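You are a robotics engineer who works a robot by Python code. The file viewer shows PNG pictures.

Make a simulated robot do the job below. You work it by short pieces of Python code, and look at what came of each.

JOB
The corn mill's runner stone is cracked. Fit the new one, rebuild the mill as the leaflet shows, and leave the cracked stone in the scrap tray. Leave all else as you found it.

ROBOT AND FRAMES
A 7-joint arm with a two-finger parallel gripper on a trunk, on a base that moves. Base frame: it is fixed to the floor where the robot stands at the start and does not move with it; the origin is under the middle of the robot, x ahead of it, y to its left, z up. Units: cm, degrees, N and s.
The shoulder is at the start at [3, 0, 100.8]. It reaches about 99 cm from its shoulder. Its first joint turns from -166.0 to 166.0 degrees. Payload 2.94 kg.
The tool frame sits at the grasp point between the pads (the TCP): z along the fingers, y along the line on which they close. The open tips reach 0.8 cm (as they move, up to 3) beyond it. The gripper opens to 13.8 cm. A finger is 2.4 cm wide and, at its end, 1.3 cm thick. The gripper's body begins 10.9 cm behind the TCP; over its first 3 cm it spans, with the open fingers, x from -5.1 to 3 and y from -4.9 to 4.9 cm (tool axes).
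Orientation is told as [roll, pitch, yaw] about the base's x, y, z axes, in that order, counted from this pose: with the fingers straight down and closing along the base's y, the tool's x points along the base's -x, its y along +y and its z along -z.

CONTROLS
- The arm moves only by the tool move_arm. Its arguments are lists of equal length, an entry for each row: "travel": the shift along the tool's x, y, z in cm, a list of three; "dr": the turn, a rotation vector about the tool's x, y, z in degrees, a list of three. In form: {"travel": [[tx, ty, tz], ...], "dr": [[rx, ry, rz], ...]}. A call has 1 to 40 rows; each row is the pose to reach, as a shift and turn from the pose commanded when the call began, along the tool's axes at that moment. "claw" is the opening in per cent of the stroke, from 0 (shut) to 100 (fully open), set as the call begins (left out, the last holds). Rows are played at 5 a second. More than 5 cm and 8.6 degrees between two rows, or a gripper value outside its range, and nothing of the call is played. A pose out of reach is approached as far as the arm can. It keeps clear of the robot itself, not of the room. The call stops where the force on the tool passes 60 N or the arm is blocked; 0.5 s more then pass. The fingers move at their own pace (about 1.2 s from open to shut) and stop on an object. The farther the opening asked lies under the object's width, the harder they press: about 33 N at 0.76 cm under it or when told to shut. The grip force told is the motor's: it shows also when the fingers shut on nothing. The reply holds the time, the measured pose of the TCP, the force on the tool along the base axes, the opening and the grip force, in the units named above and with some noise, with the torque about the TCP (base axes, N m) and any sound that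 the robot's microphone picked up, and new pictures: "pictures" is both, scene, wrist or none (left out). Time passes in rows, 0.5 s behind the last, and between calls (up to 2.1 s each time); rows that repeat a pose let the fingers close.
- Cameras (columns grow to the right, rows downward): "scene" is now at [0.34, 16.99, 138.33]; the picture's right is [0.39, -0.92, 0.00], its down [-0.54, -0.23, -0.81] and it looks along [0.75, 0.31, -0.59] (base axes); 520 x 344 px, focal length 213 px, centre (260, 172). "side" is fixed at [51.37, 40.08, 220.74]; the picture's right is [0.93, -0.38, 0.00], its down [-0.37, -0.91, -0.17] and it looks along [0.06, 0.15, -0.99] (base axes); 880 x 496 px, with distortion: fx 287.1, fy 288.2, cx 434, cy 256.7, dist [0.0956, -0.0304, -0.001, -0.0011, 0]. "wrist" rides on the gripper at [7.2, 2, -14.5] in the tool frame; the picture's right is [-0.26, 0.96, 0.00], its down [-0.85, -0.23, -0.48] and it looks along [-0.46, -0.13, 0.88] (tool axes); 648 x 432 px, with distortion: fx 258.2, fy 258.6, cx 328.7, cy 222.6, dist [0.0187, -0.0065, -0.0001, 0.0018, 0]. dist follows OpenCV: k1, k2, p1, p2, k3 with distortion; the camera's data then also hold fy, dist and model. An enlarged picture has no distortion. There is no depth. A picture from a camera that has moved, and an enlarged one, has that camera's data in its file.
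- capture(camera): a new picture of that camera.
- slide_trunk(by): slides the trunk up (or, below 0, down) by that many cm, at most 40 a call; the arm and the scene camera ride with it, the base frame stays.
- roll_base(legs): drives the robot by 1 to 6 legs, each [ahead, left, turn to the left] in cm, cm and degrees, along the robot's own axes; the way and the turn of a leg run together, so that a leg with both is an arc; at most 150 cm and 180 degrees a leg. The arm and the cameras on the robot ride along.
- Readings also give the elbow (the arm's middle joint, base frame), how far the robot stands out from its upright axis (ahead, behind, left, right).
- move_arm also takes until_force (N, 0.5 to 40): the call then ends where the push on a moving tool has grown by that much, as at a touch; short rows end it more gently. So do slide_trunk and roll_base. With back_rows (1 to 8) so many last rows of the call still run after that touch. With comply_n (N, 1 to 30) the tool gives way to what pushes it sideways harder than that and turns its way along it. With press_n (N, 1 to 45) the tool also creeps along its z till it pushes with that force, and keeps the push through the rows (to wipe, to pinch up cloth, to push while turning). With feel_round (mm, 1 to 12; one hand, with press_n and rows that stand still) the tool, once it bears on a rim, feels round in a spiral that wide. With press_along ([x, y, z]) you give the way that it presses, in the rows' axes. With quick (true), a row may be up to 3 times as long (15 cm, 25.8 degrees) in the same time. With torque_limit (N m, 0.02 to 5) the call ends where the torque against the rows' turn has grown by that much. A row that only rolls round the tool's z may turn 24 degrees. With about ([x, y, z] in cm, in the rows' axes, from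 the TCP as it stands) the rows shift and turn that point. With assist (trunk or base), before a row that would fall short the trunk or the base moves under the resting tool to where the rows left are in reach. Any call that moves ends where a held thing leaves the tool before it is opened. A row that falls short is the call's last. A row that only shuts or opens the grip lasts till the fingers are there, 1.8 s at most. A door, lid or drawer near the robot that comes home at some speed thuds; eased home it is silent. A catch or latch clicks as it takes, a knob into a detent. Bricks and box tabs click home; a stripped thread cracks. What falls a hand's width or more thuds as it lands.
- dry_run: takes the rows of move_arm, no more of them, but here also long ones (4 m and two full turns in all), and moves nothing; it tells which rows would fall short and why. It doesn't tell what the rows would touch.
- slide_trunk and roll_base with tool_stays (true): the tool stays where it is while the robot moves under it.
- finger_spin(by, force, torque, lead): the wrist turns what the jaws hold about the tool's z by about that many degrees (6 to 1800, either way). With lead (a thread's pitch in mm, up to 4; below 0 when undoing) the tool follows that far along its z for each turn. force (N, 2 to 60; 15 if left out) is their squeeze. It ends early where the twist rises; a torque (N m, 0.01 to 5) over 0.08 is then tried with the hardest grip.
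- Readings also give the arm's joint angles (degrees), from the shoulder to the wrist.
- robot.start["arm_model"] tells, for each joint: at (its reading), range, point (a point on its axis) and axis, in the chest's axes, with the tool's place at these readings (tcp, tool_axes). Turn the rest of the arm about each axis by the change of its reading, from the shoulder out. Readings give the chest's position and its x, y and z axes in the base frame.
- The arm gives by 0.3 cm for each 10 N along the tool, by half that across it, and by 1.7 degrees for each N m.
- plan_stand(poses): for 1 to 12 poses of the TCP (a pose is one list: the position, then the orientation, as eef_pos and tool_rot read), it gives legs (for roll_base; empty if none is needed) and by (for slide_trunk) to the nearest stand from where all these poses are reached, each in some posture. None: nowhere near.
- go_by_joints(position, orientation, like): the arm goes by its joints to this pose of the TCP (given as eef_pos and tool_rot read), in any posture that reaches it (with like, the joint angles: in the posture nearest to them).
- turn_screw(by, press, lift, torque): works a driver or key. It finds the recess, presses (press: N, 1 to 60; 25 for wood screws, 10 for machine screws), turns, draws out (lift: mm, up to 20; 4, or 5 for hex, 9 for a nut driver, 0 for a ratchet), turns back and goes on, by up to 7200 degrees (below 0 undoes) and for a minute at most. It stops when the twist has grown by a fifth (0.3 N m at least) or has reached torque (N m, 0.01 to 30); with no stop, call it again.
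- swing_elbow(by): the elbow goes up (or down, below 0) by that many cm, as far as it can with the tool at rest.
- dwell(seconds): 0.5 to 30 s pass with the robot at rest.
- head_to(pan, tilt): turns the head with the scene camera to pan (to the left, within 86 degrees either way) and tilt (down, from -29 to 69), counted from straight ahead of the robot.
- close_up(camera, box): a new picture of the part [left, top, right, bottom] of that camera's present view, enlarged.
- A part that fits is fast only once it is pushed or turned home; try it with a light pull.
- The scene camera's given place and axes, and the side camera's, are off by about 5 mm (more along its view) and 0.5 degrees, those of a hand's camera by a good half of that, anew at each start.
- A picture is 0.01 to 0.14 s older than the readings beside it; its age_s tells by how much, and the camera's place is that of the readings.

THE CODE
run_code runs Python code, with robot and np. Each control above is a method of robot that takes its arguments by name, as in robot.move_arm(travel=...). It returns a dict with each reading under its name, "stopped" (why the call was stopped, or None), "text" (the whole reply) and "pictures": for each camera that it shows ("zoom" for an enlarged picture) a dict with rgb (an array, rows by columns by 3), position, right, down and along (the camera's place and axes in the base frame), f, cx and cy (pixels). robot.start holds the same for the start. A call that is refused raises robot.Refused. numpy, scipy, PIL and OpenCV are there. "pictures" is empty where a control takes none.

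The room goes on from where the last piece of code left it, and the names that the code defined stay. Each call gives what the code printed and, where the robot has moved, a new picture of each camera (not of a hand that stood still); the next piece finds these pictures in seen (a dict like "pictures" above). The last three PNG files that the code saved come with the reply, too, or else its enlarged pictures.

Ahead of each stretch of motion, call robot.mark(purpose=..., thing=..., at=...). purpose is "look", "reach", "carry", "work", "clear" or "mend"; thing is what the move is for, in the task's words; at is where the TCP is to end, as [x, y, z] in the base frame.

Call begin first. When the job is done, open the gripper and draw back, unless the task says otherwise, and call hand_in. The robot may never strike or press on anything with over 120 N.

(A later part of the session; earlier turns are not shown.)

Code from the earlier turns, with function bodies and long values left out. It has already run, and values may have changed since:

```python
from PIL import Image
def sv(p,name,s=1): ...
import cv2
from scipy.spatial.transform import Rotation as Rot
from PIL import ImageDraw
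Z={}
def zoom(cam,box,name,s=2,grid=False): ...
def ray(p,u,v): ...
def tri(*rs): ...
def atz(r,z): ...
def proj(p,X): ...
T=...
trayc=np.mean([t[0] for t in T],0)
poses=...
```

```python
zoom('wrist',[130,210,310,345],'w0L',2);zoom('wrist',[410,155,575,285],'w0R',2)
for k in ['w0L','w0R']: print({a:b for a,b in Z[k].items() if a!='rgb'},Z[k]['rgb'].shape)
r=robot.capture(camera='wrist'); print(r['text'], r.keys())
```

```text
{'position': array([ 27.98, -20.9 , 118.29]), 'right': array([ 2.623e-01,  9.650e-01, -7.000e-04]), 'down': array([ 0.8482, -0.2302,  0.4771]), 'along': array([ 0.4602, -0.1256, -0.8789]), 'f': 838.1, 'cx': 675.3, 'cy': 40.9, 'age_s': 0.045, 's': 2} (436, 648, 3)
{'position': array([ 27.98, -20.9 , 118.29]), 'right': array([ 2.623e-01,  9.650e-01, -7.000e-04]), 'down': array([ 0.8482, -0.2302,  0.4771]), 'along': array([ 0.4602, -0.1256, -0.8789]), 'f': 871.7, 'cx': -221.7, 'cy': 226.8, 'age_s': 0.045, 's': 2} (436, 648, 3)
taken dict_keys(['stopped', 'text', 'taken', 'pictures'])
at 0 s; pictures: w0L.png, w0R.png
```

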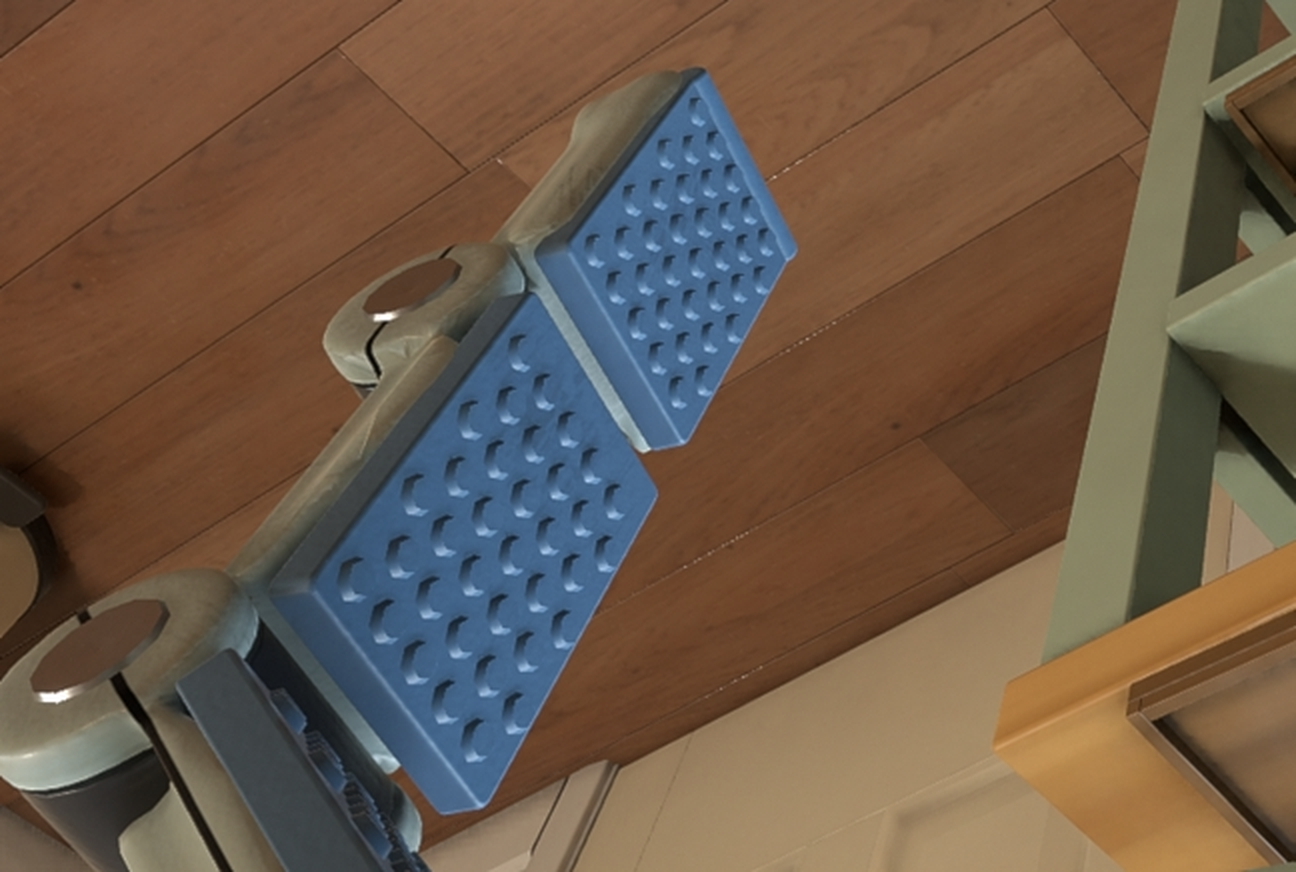

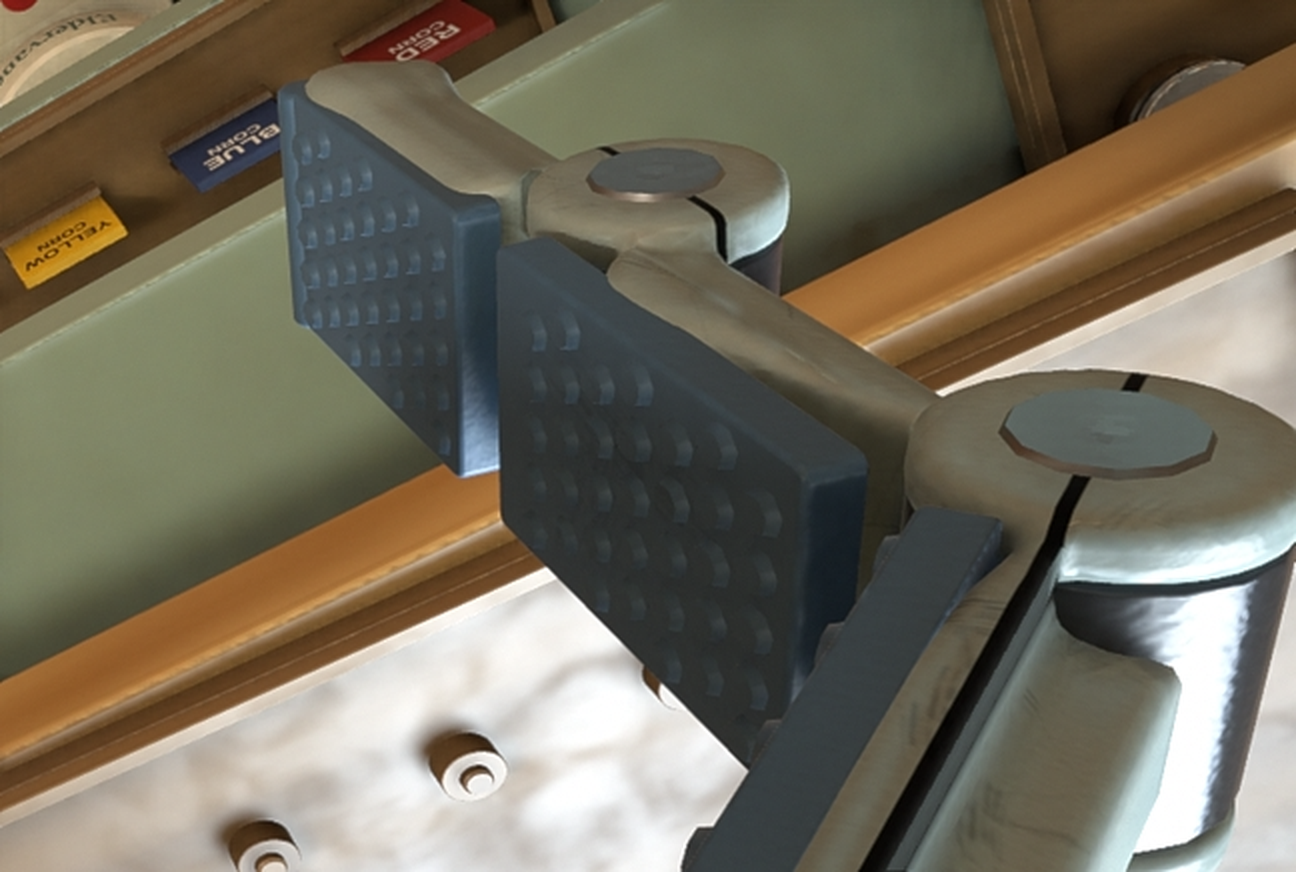

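```python
R0=np.diag([-1.,1,-1])
def Rtool(rpy): return Rot.from_euler('xyz',rpy,degrees=True).as_matrix()@R0
st=robot.start
P0=np.array(st['eef_pos']);Rr=Rtool(st['tool_rot'])
def ray_tool(name,u,v,P,R):
    o,d=ray(name,u,v); return R.T@(o-P),R.T@d
def aty(r,y): o,d=r; return o+d*(y-o[1])/d[1]
pw=Z['w0L'];print(Rr.T@(pw['position']-P0),Rr.T@pw['right'],Rr.T@pw['down'],Rr.T@pw['along'])
for uv in [(705,69),(798,252),(686,444),(563,245),(553,300),(658,492),(485,808),(312,587)]: print(aty(ray_tool('w0L',*uv,P0,Rr),-6.9).round(2))
for uv in [(279,90),(295,321),(461,476),(457,210),(498,252),(502,520),(803,476)]: print(aty(ray_tool('w0R',*uv,P0,Rr),6.9).round(2))
def overlay(name,circs,out,pts=()):
    p=Z[name]; im=Image.fromarray(p['rgb']); s=p['s']; im=im.resize((int(im.width*s),int(im.height*s)),Image.LANCZOS); d=ImageDraw.Draw(im)
    a=np.linspace(0,2*np.pi,73)
    for c in circs:
        x,y,z,r=c[:4]; uv=proj(p,np.stack([x+r*np.cos(a),y+r*np.sin(a),z+0*a],1))
        for q in uv: d.ellipse([q[0]-1,q[1]-1,q[0]+1,q[1]+1],fill=(0,255,0))
    for X in pts:
        q=proj(p,X); d.line([q[0]-6,q[1],q[0]+6,q[1]],fill=(255,0,255)); d.line([q[0],q[1]-6,q[0],q[1]+6],fill=(255,0,255))
    im.save(out+'.png')
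from scipy.optimize import least_squares
def fit_on_axis(name,uvs,ax,z0=95):
    rs=[ray(name,*uv) for uv in uvs]
    f=lambda q:[np.linalg.norm(atz(r,q[0])[:2]-ax)-q[1] for r in rs]
    s=least_squares(f,[z0,2]); return s.x.round(2),np.abs(s.fun).max().round(2)
ax=np.array([56.33,39.0])
for nm,im,uvs in [('cap shoulder','s1',[(403,74),(470,74),(436,94)]),('cap bottom','s1',[(404,112),(468,112),(436,131)]),('nut top','s1',[(361,138),(511,143),(436,181)]),('nut bot','s1',[(362,178),(511,182),(436,220)]),('low washer top','s1',[(374,260),(493,262),(434,295)]),('spacer bot','s1',[(383,260),(484,262),(434,288)]),('hopper rim','s1',[(219,335),(644,355),(430,447),(490,213)]),('hopper bottom','s1',[(311,505),(547,510),(430,573)]),('stone top','s1',[(241,505),(616,515),(430,620)]),('ring top','s1',[(220,510),(635,525),(430,646)]),('collar','s1',[(366,415),(494,418),(377,396),(484,398)])]:
    print(nm,fit_on_axis(im,uvs,ax))
```

```text
[  7.27438491   1.82       -14.68271855] [-0.26229838  0.965       0.0011578 ] [-0.8490314  -0.2302     -0.47561889] [-0.45866533 -0.1256      0.87970186]
[ 1.1  -6.9   0.85]
[-1.27 -6.9   0.83]
[-1.13 -6.9  -2.55]
[ 1.22 -6.9  -2.61]
[ 0.98 -6.9  -3.09]
[-1.1  -6.9  -3.23]
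[-1.05 -6.9  -6.57]
[ 1.21 -6.9  -6.59]
[1.12 6.9  0.77]
[-1.26  6.9   0.82]
[-1.    6.9  -2.74]
[ 1.31  6.9  -2.8 ]
[ 1.23  6.9  -3.42]
[-1.    6.9  -3.41]
[ 1.33  6.9  -6.77]
cap shoulder (array([102.82,   4.13]), np.float64(0.76))
cap bottom (array([101.71,   4.12]), np.float64(0.71))
nut top (array([99.4 ,  6.39]), np.float64(1.63))
nut bot (array([98.06,  6.54]), np.float64(1.59))
low washer top (array([99.86,  1.5 ]), np.float64(0.14))
spacer bot (array([99.92,  1.27]), np.float64(0.14))
hopper rim (array([98.12,  5.5 ]), np.float64(0.15))
hopper bottom (array([92.36,  3.17]), np.float64(0.11))
stone top (array([92.32,  5.02]), np.float64(0.1))
ring top (array([91.93,  5.57]), np.float64(0.07))
collar (array([95.04,  1.69]), np.float64(0.11))
at 0 s; pictures: none, as the robot has not moved
```

```python
robot.mark(purpose='reach',thing='corn mill',at=[53.5,11,115.6])
r=robot.slide_trunk(by=12); print(r['text'])
r=robot.roll_base(legs=[[16.5,19.5,17.5]]); print(r['text']); last=r
```

```text
t: 2.0
eef_pos: [35.32, -22.66, 115.65]
tool_rot: [0.0, 0.0, 0.0]
wrist_force: [-1.2, -0.5, 0.0]
wrist_torque: [-0.03, 0.03, -0.03]
gripper_width: 13.8
gripper_force: 0.1
joint angles: [24.8, 2.2, -10.7, 102.8, 0.4, 75.0, -35.5]
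elbow: [7.32, -2.55, 148.66]
trunk travel left (down, up): [-34.8, 10.6]
robot x, y, heading: [-0.32, 0.26, 0.0]
stands out: [40.4, 28.3, 28.3, 32.0]
chest position: [0.04, 0.0, 112.72]
chest axes: [[1.0, 0.0, 0.0], [0.0, 1.0, 0.0], [0.0, 0.0, 1.0]]
head pan, tilt: [22.7, 35.9]
t: 4.6
eef_pos: [54.29, 10.28, 115.86]
tool_rot: [-0.2, -0.1, 16.9]
wrist_force: [0.2, 0.2, 0.2]
wrist_torque: [-0.02, -0.01, -0.01]
gripper_width: 13.8
gripper_force: 0.1
joint angles: [24.8, 2.1, -10.7, 102.7, 0.4, 75.1, -35.5]
elbow: [21.61, 21.48, 148.71]
trunk travel left (down, up): [-34.8, 10.6]
robot x, y, heading: [13.81, 22.1, 16.8]
stands out: [40.4, 28.3, 28.3, 32.0]
chest position: [13.89, 21.99, 112.74]
chest axes: [[0.9575, 0.2886, 0.0], [-0.2886, 0.9575, -0.0001], [0.0, 0.0001, 1.0]]
head pan, tilt: [22.7, 35.9]
at 5 s; pictures: scene, wrist, side
```

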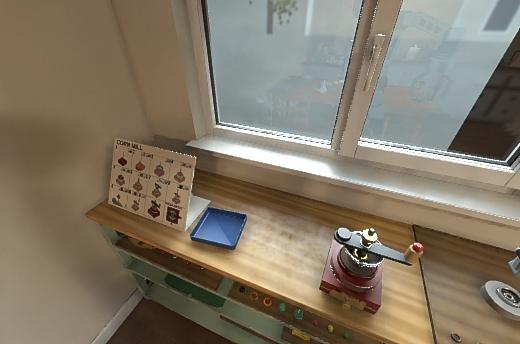

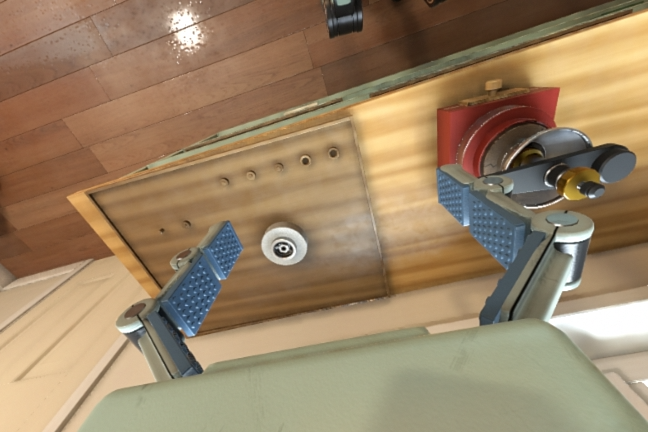

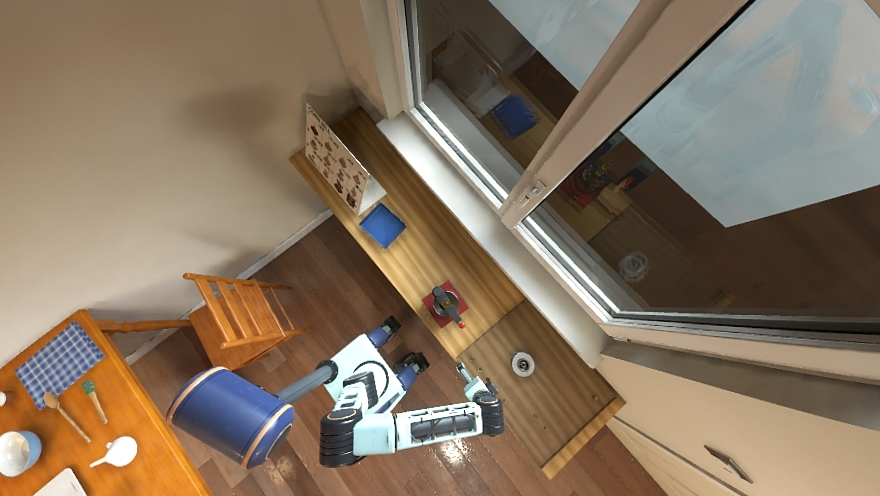

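```python
zoom('scene',[330,215,430,281],'sA_top');zoom('scene',[175,195,262,253],'sA_tray')
robot.mark(purpose='look',thing='corn mill',at=[54.3,10.3,115.9])
r=robot.head_to(pan=-18,tilt=52); last=r; print(r['text'])
POSE={}
def wz(box,name,s=2):
    p=zoom('wrist',box,name,s); POSE[name]=(np.array(last['eef_pos']),np.array(last['tool_rot']),last['gripper_width']); return p
wz([500,120,640,214],'w1m');wz([212,125,348,216],'w1r');wz([230,208,338,280],'w1s');
for k in ['w1m','w1r','w1s']: print({a:b for a,b in Z[k].items() if a!='rgb'})
```

```text
t: 6.1
eef_pos: [54.3, 10.3, 115.87]
tool_rot: [-0.1, -0.1, 16.9]
wrist_force: [-0.9, 0.4, 0.2]
wrist_torque: [0.01, -0.02, 0.02]
gripper_width: 13.8
gripper_force: 0.1
joint angles: [24.8, 2.1, -10.7, 102.7, 0.4, 75.1, -35.6]
elbow: [21.61, 21.48, 148.71]
trunk travel left (down, up): [-34.8, 10.6]
robot x, y, heading: [13.83, 22.13, 16.8]
stands out: [40.4, 28.3, 28.3, 32.0]
chest position: [13.91, 22.01, 112.74]
chest axes: [[0.9574, 0.2887, 0.0], [-0.2887, 0.9574, 0.0], [0.0, 0.0, 1.0]]
head pan, tilt: [-17.9, 52.0]
{'position': array([ 46.77,  10.  , 130.29]), 'right': array([-0.0278,  0.9996, -0.0013]), 'down': array([0.8783, 0.025 , 0.4775]), 'along': array([ 0.4774,  0.0122, -0.8786]), 'f': 1213.2, 'cx': -790.7, 'cy': 475.9, 'age_s': 0.027, 's': 2}
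{'position': array([ 46.77,  10.  , 130.29]), 'right': array([-0.0278,  0.9996, -0.0013]), 'down': array([0.8783, 0.025 , 0.4775]), 'along': array([ 0.4774,  0.0122, -0.8786]), 'f': 1231.4, 'cx': 556.1, 'cy': 465.5, 'age_s': 0.027, 's': 2}
{'position': array([ 46.77,  10.  , 130.29]), 'right': array([-0.0278,  0.9996, -0.0013]), 'down': array([0.8783, 0.025 , 0.4775]), 'along': array([ 0.4774,  0.0122, -0.8786]), 'f': 1550.2, 'cx': 592.3, 'cy': 89.9, 'age_s': 0.027, 's': 2}
at 6 s; pictures: scene, wrist, side, w1m.png, w1r.png, w1s.png
```

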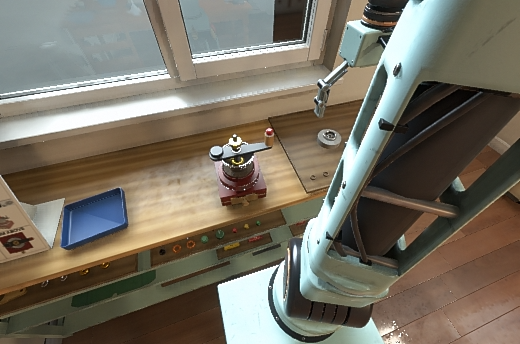

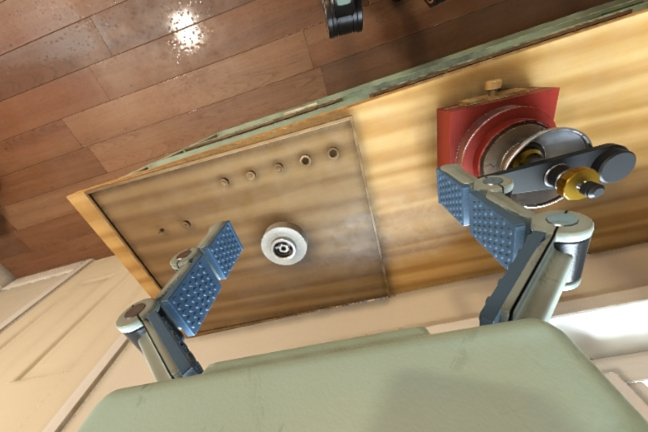

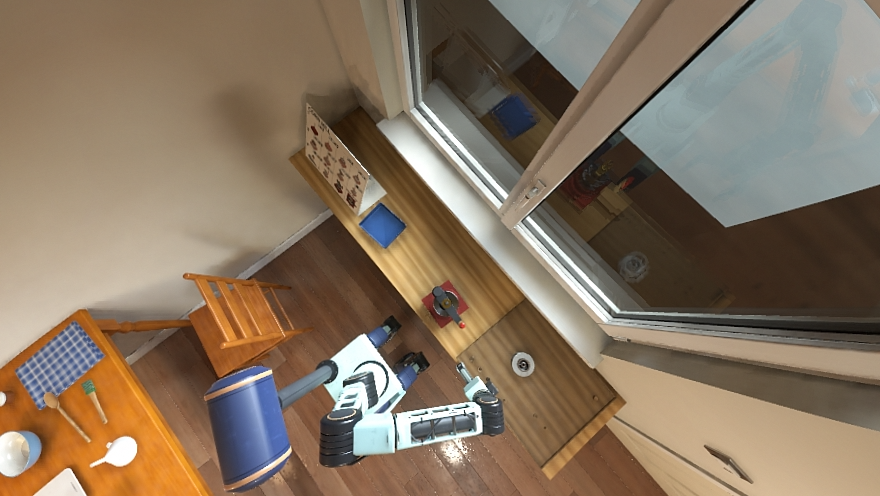

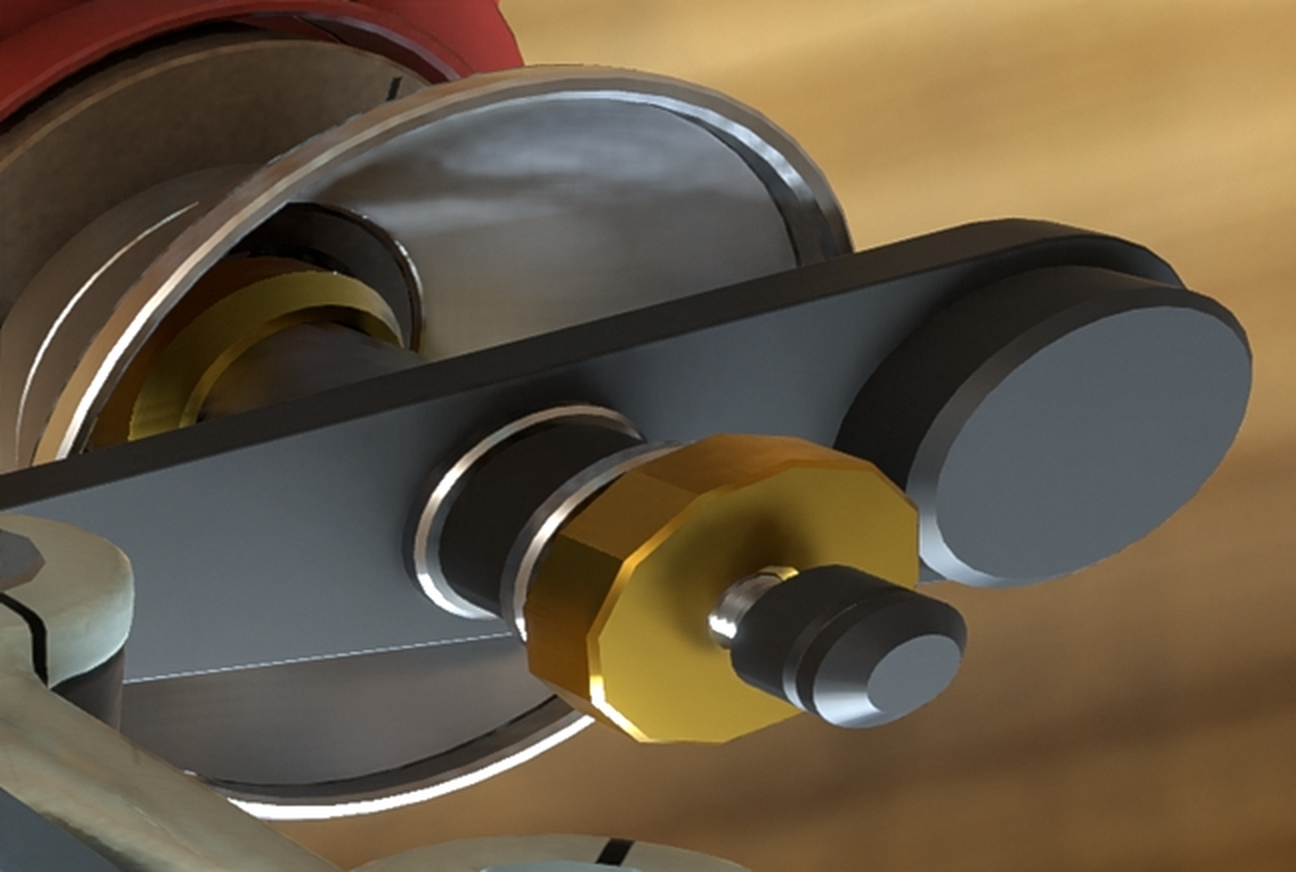

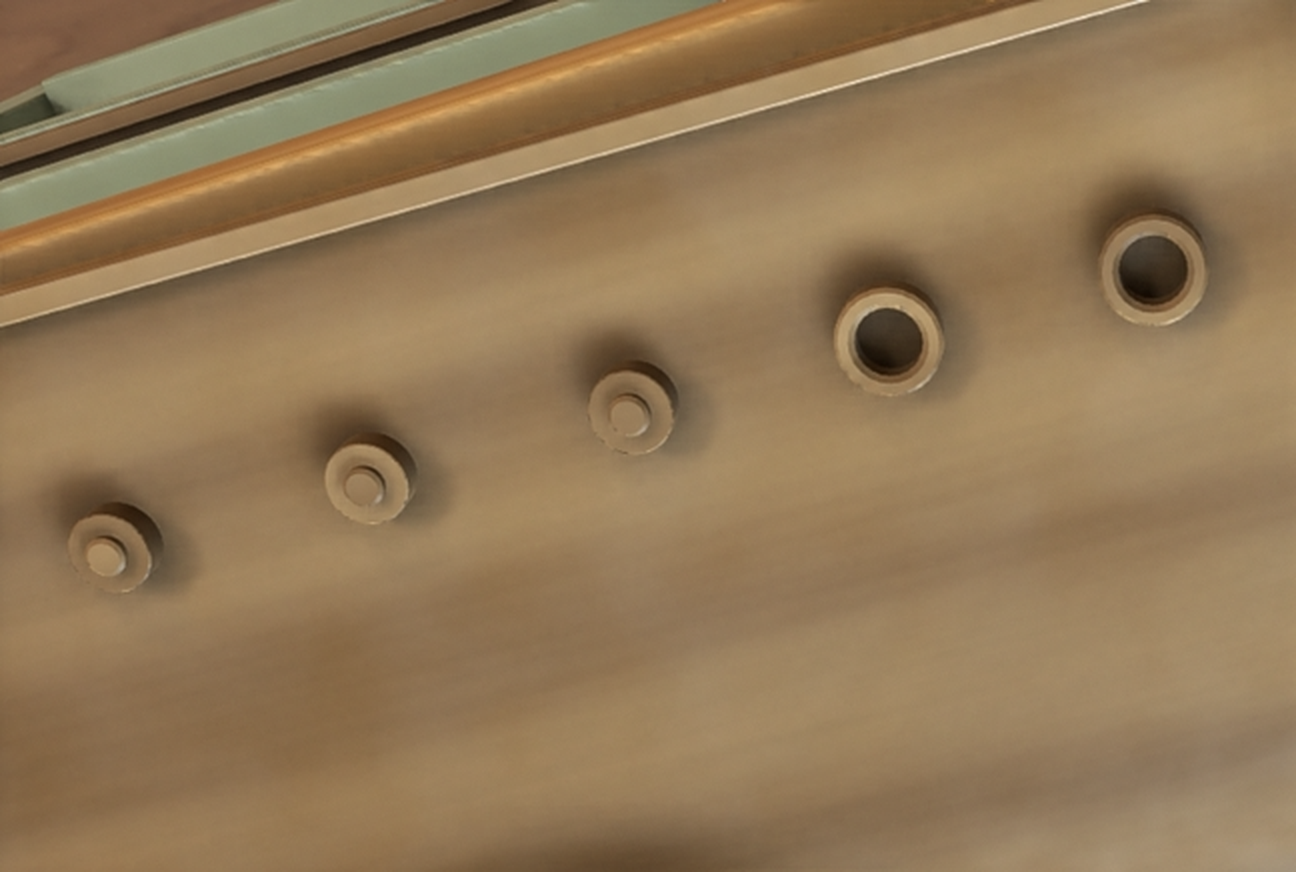

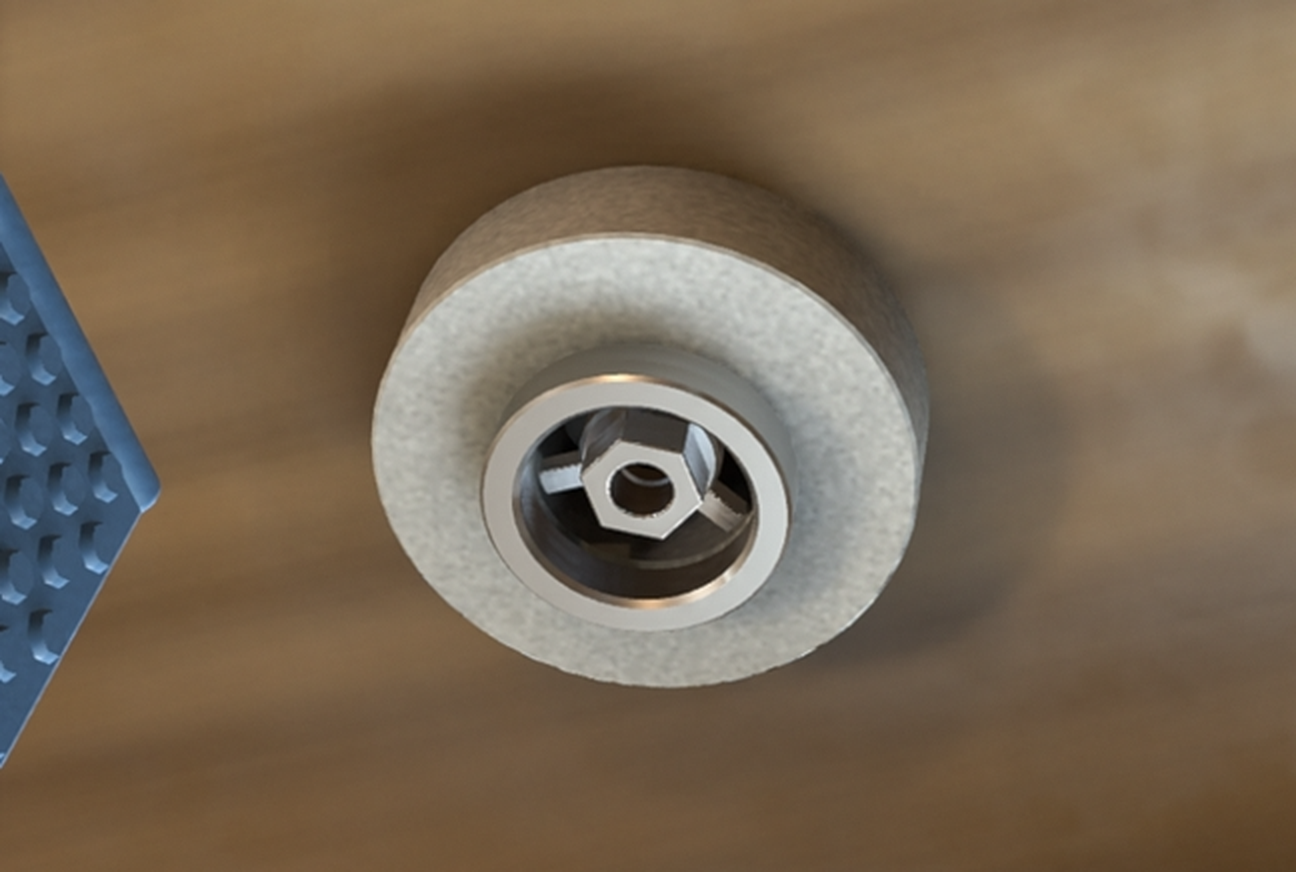

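```python
zoom('scene',[198,118,285,176],'sB_top');zoom('scene',[198,155,285,213],'sB_base')
LOG=[]
def brief(r):
    print('t',r['t'],'pos',r['eef_pos'],'rot',r['tool_rot'],'F',r['wrist_force'],'T',r['wrist_torque'],'w',r['gripper_width'],'gf',r['gripper_force'],'stop',r['stopped'])
    std=('t:','eef_pos','tool_rot','wrist_force','wrist_torque','gripper_','joint angles','elbow','trunk travel','robot x','stands out','chest','head pan')
    for l in r['text'].split('\n'):
        if not l.startswith(std): print('   >',l)
def upd(r,q=False):
    global last; last=r; LOG.append({k:v for k,v in r.items() if k!='pictures'})
    if not q: brief(r)
    return r
def cur(): return np.array(last['eef_pos'],float),Rtool(last['tool_rot'])
def rows_from(poses,P,R):
    tr=[(R.T@(p-P)).tolist() for p,_ in poses]
    dr=[Rot.from_matrix(R.T@Q).as_rotvec(degrees=True).tolist() for _,Q in poses]
    return tr,dr
def plan(wps,v=4.0,w=7.5,blend=3.0,acc=1.2,start=None):
    # wps: [x,y,z,yaw] or [x,y,z,roll,pitch,yaw]; rounded corners, eased speed
    s0=np.r_[last['eef_pos'],last['tool_rot']] if start is None else np.array(start,float)
    W=[s0]+[np.array([p[0],p[1],p[2],0,0,p[3]] if len(p)==4 else p,float) for p in wps]
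    pts=[W[0]]
    for i in range(1,len(W)-1):
        a,b,c=W[i-1],W[i],W[i+1]; la=np.linalg.norm((b-a)[:3]); lc=np.linalg.norm((c-b)[:3])
        bl=blend[i-1] if hasattr(blend,'__len__') else blend
        p=b+(a-b)*min(0.5,bl/max(la,1e-6)); q=b+(c-b)*min(0.5,bl/max(lc,1e-6))
        for t in np.linspace(0,1,12): pts.append((1-t)**2*p+2*t*(1-t)*b+t*t*q)
    pts.append(W[-1]); pts=np.array(pts); d=np.diff(pts,axis=0)
    L=np.r_[0,np.cumsum(np.maximum(np.linalg.norm(d[:,:3],axis=1),np.linalg.norm(d[:,3:],axis=1)*v/w)+1e-9)]
    S=L[-1]; vp=min(v,np.sqrt(S*acc)); ta=vp/acc; Tt=S/vp+ta; n=max(1,int(np.ceil(Tt)))
    t=np.arange(1,n+1)*Tt/n
    s=np.where(t<ta,0.5*acc*t*t,np.where(t>Tt-ta,S-0.5*acc*(Tt-t)**2,vp*(t-ta/2)))
    Q=np.stack([np.interp(s,L,pts[:,k]) for k in range(6)],1)
    return rows_from([(q[:3],Rtool(q[3:])) for q in Q],s0[:3],Rtool(s0[3:]))
def go(wps,open_cm=None,v=4.0,w=7.5,blend=3.0,acc=1.2,hold=0,pre=0,start=None,**kw):
    tr,dr=plan(wps,v,w,blend,acc,start)
    tr=[[0,0,0]]*pre+tr+[tr[-1]]*hold; dr=[[0,0,0]]*pre+dr+[dr[-1]]*hold
    if open_cm is not None: kw['claw']=float(np.clip(open_cm/13.8*100,0,100))
    return upd(robot.move_arm(travel=tr,dr=dr,**kw))
def dry(wps,**k):
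    tr,dr=plan(wps,**k); print(len(tr),robot.dry_run(travel=tr,dr=dr)['text'])
def wzp(X,name,half=54,s=2):
    p=robot.capture(camera='wrist')['pictures']['wrist']; u,v=proj(p,X)
    u=np.clip(u,half,648-half); v=np.clip(v,half*2/3,432-half*2/3)
    return wz([u-half,v-half*2/3,u+half,v+half*2/3],name,s)
def szp(X,name,half=43,s=2,cam='scene'):
    p=robot.capture(camera=cam)['pictures'][cam]; u,v=proj(p,X); H,Wd=p['rgb'].shape[:2]; hv=half*H/Wd
    u=np.clip(u,half,Wd-half); v=np.clip(v,hv,H-hv)
    return zoom(cam,[u-half,v-hv,u+half,v+hv],name,s)
print(tri(ray('w1m',914,673),ray('t1',541,311)),tri(ray('w1m',914,673),ray('s1',437,61)))
robot.mark(purpose='reach',thing='black cap on the spindle',at=[56.35,38.95,111.5])
go([[56.35,38.95,111.5,17]],open_cm=3.5)
print(last['joint angles'],last['chest position'])
wzp([56.35,38.95,104],'w2wide',half=160,s=1.5);wzp([56.35,38.95,105.5],'w2m',half=65);szp([56.35,38.95,104],'sC');
```

```text
(array([ 56.43,  38.97, 104.18]), [0.05, 0.05]) (array([ 56.35,  38.58, 105.19]), [0.5, 0.5])
t 8.7 pos [56.56, 38.95, 111.25] rot [0.1, 0.1, 16.8] F [-0.5, -0.1, -0.3] T [-0.01, -0.01, -0.01] w 3.55 gf 0.0 stop None
   > joints allow a turn about the tool's z of: [170.0, -180.0]
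[2.1, 9.0, 8.2, 102.0, -1.4, 69.1, 6.5] [13.92, 22.01, 112.74]
at 9 s; pictures: scene, wrist, side, w2wide.png, w2m.png, sC.png
```

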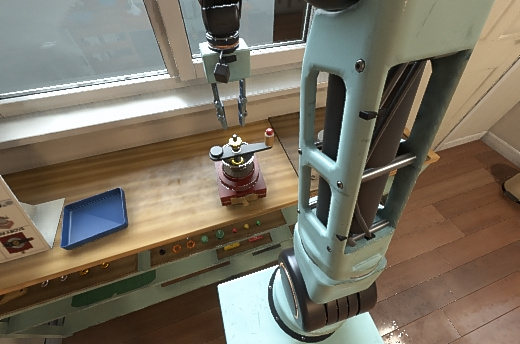

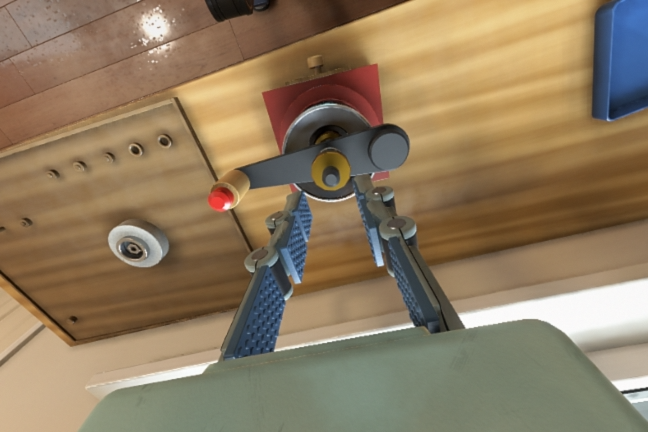

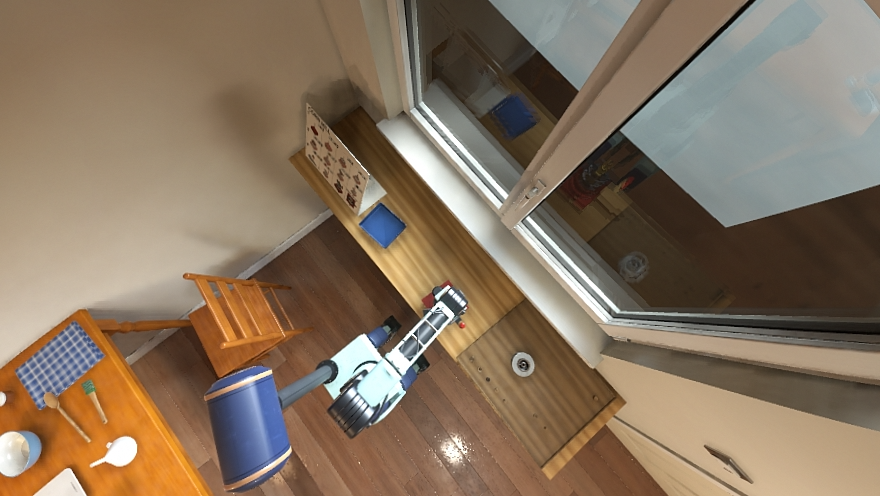

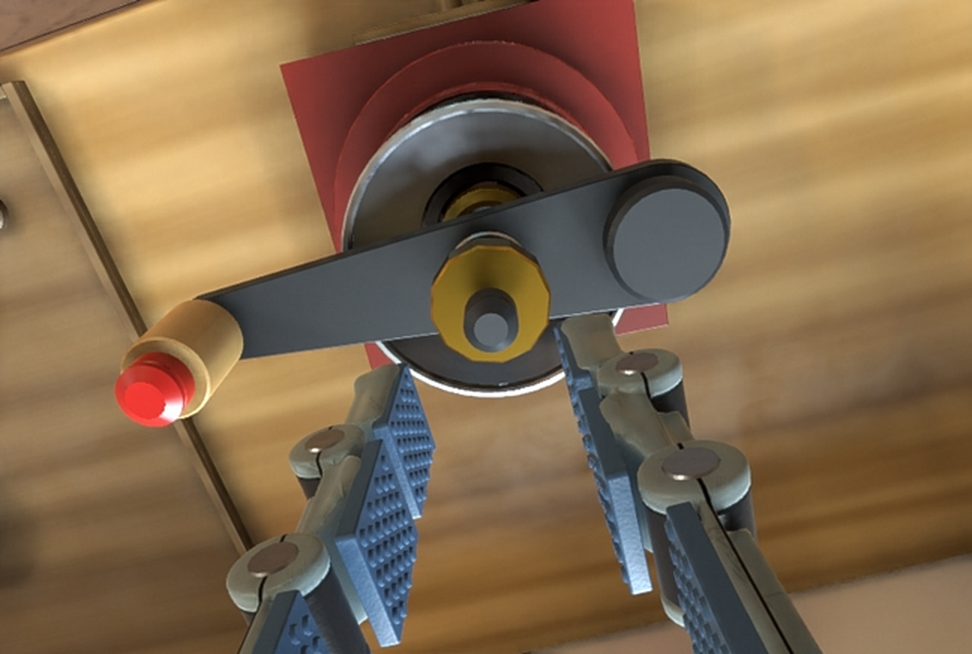

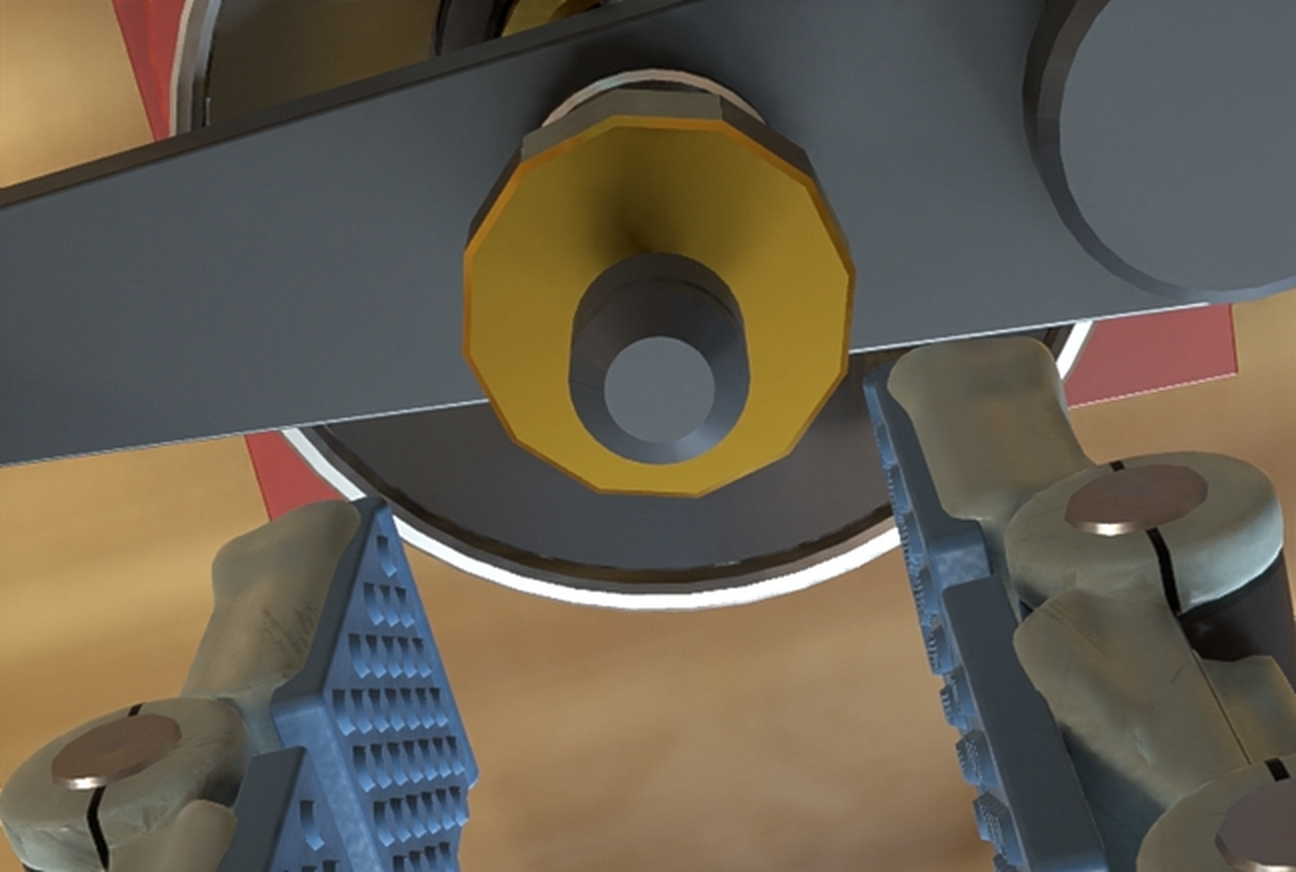

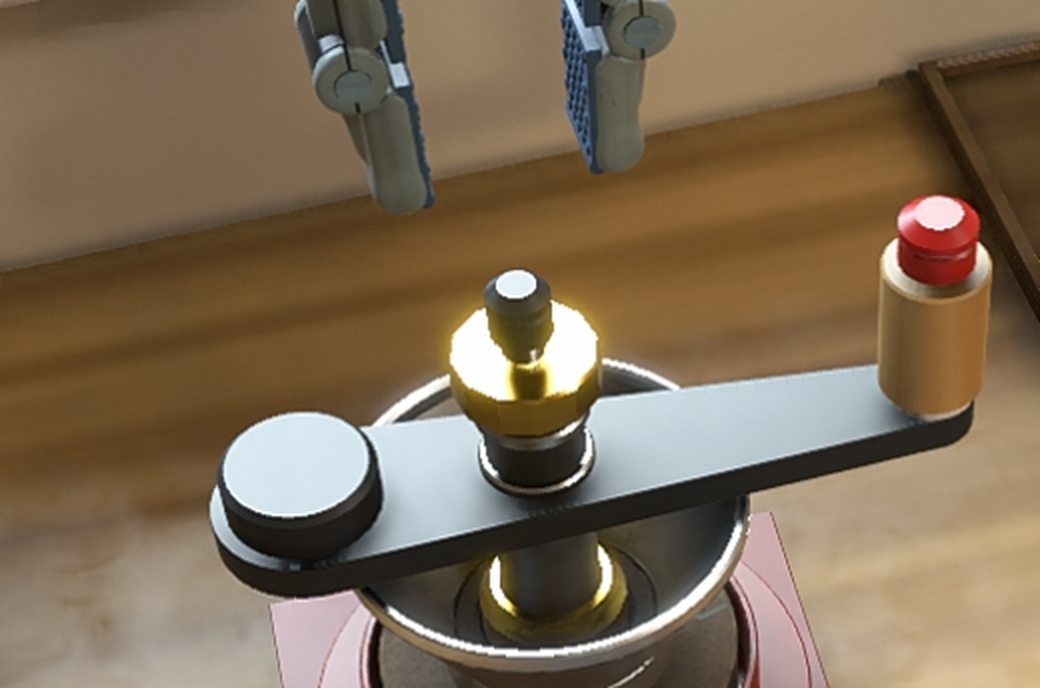

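```python
wz([40,115,180,208],'w2r');wzp([78.6,1.1,84],'w2s');wz([255,50,390,140],'w2b');
```

```text
at 9 s; pictures: w2r.png, w2s.png, w2b.png
```

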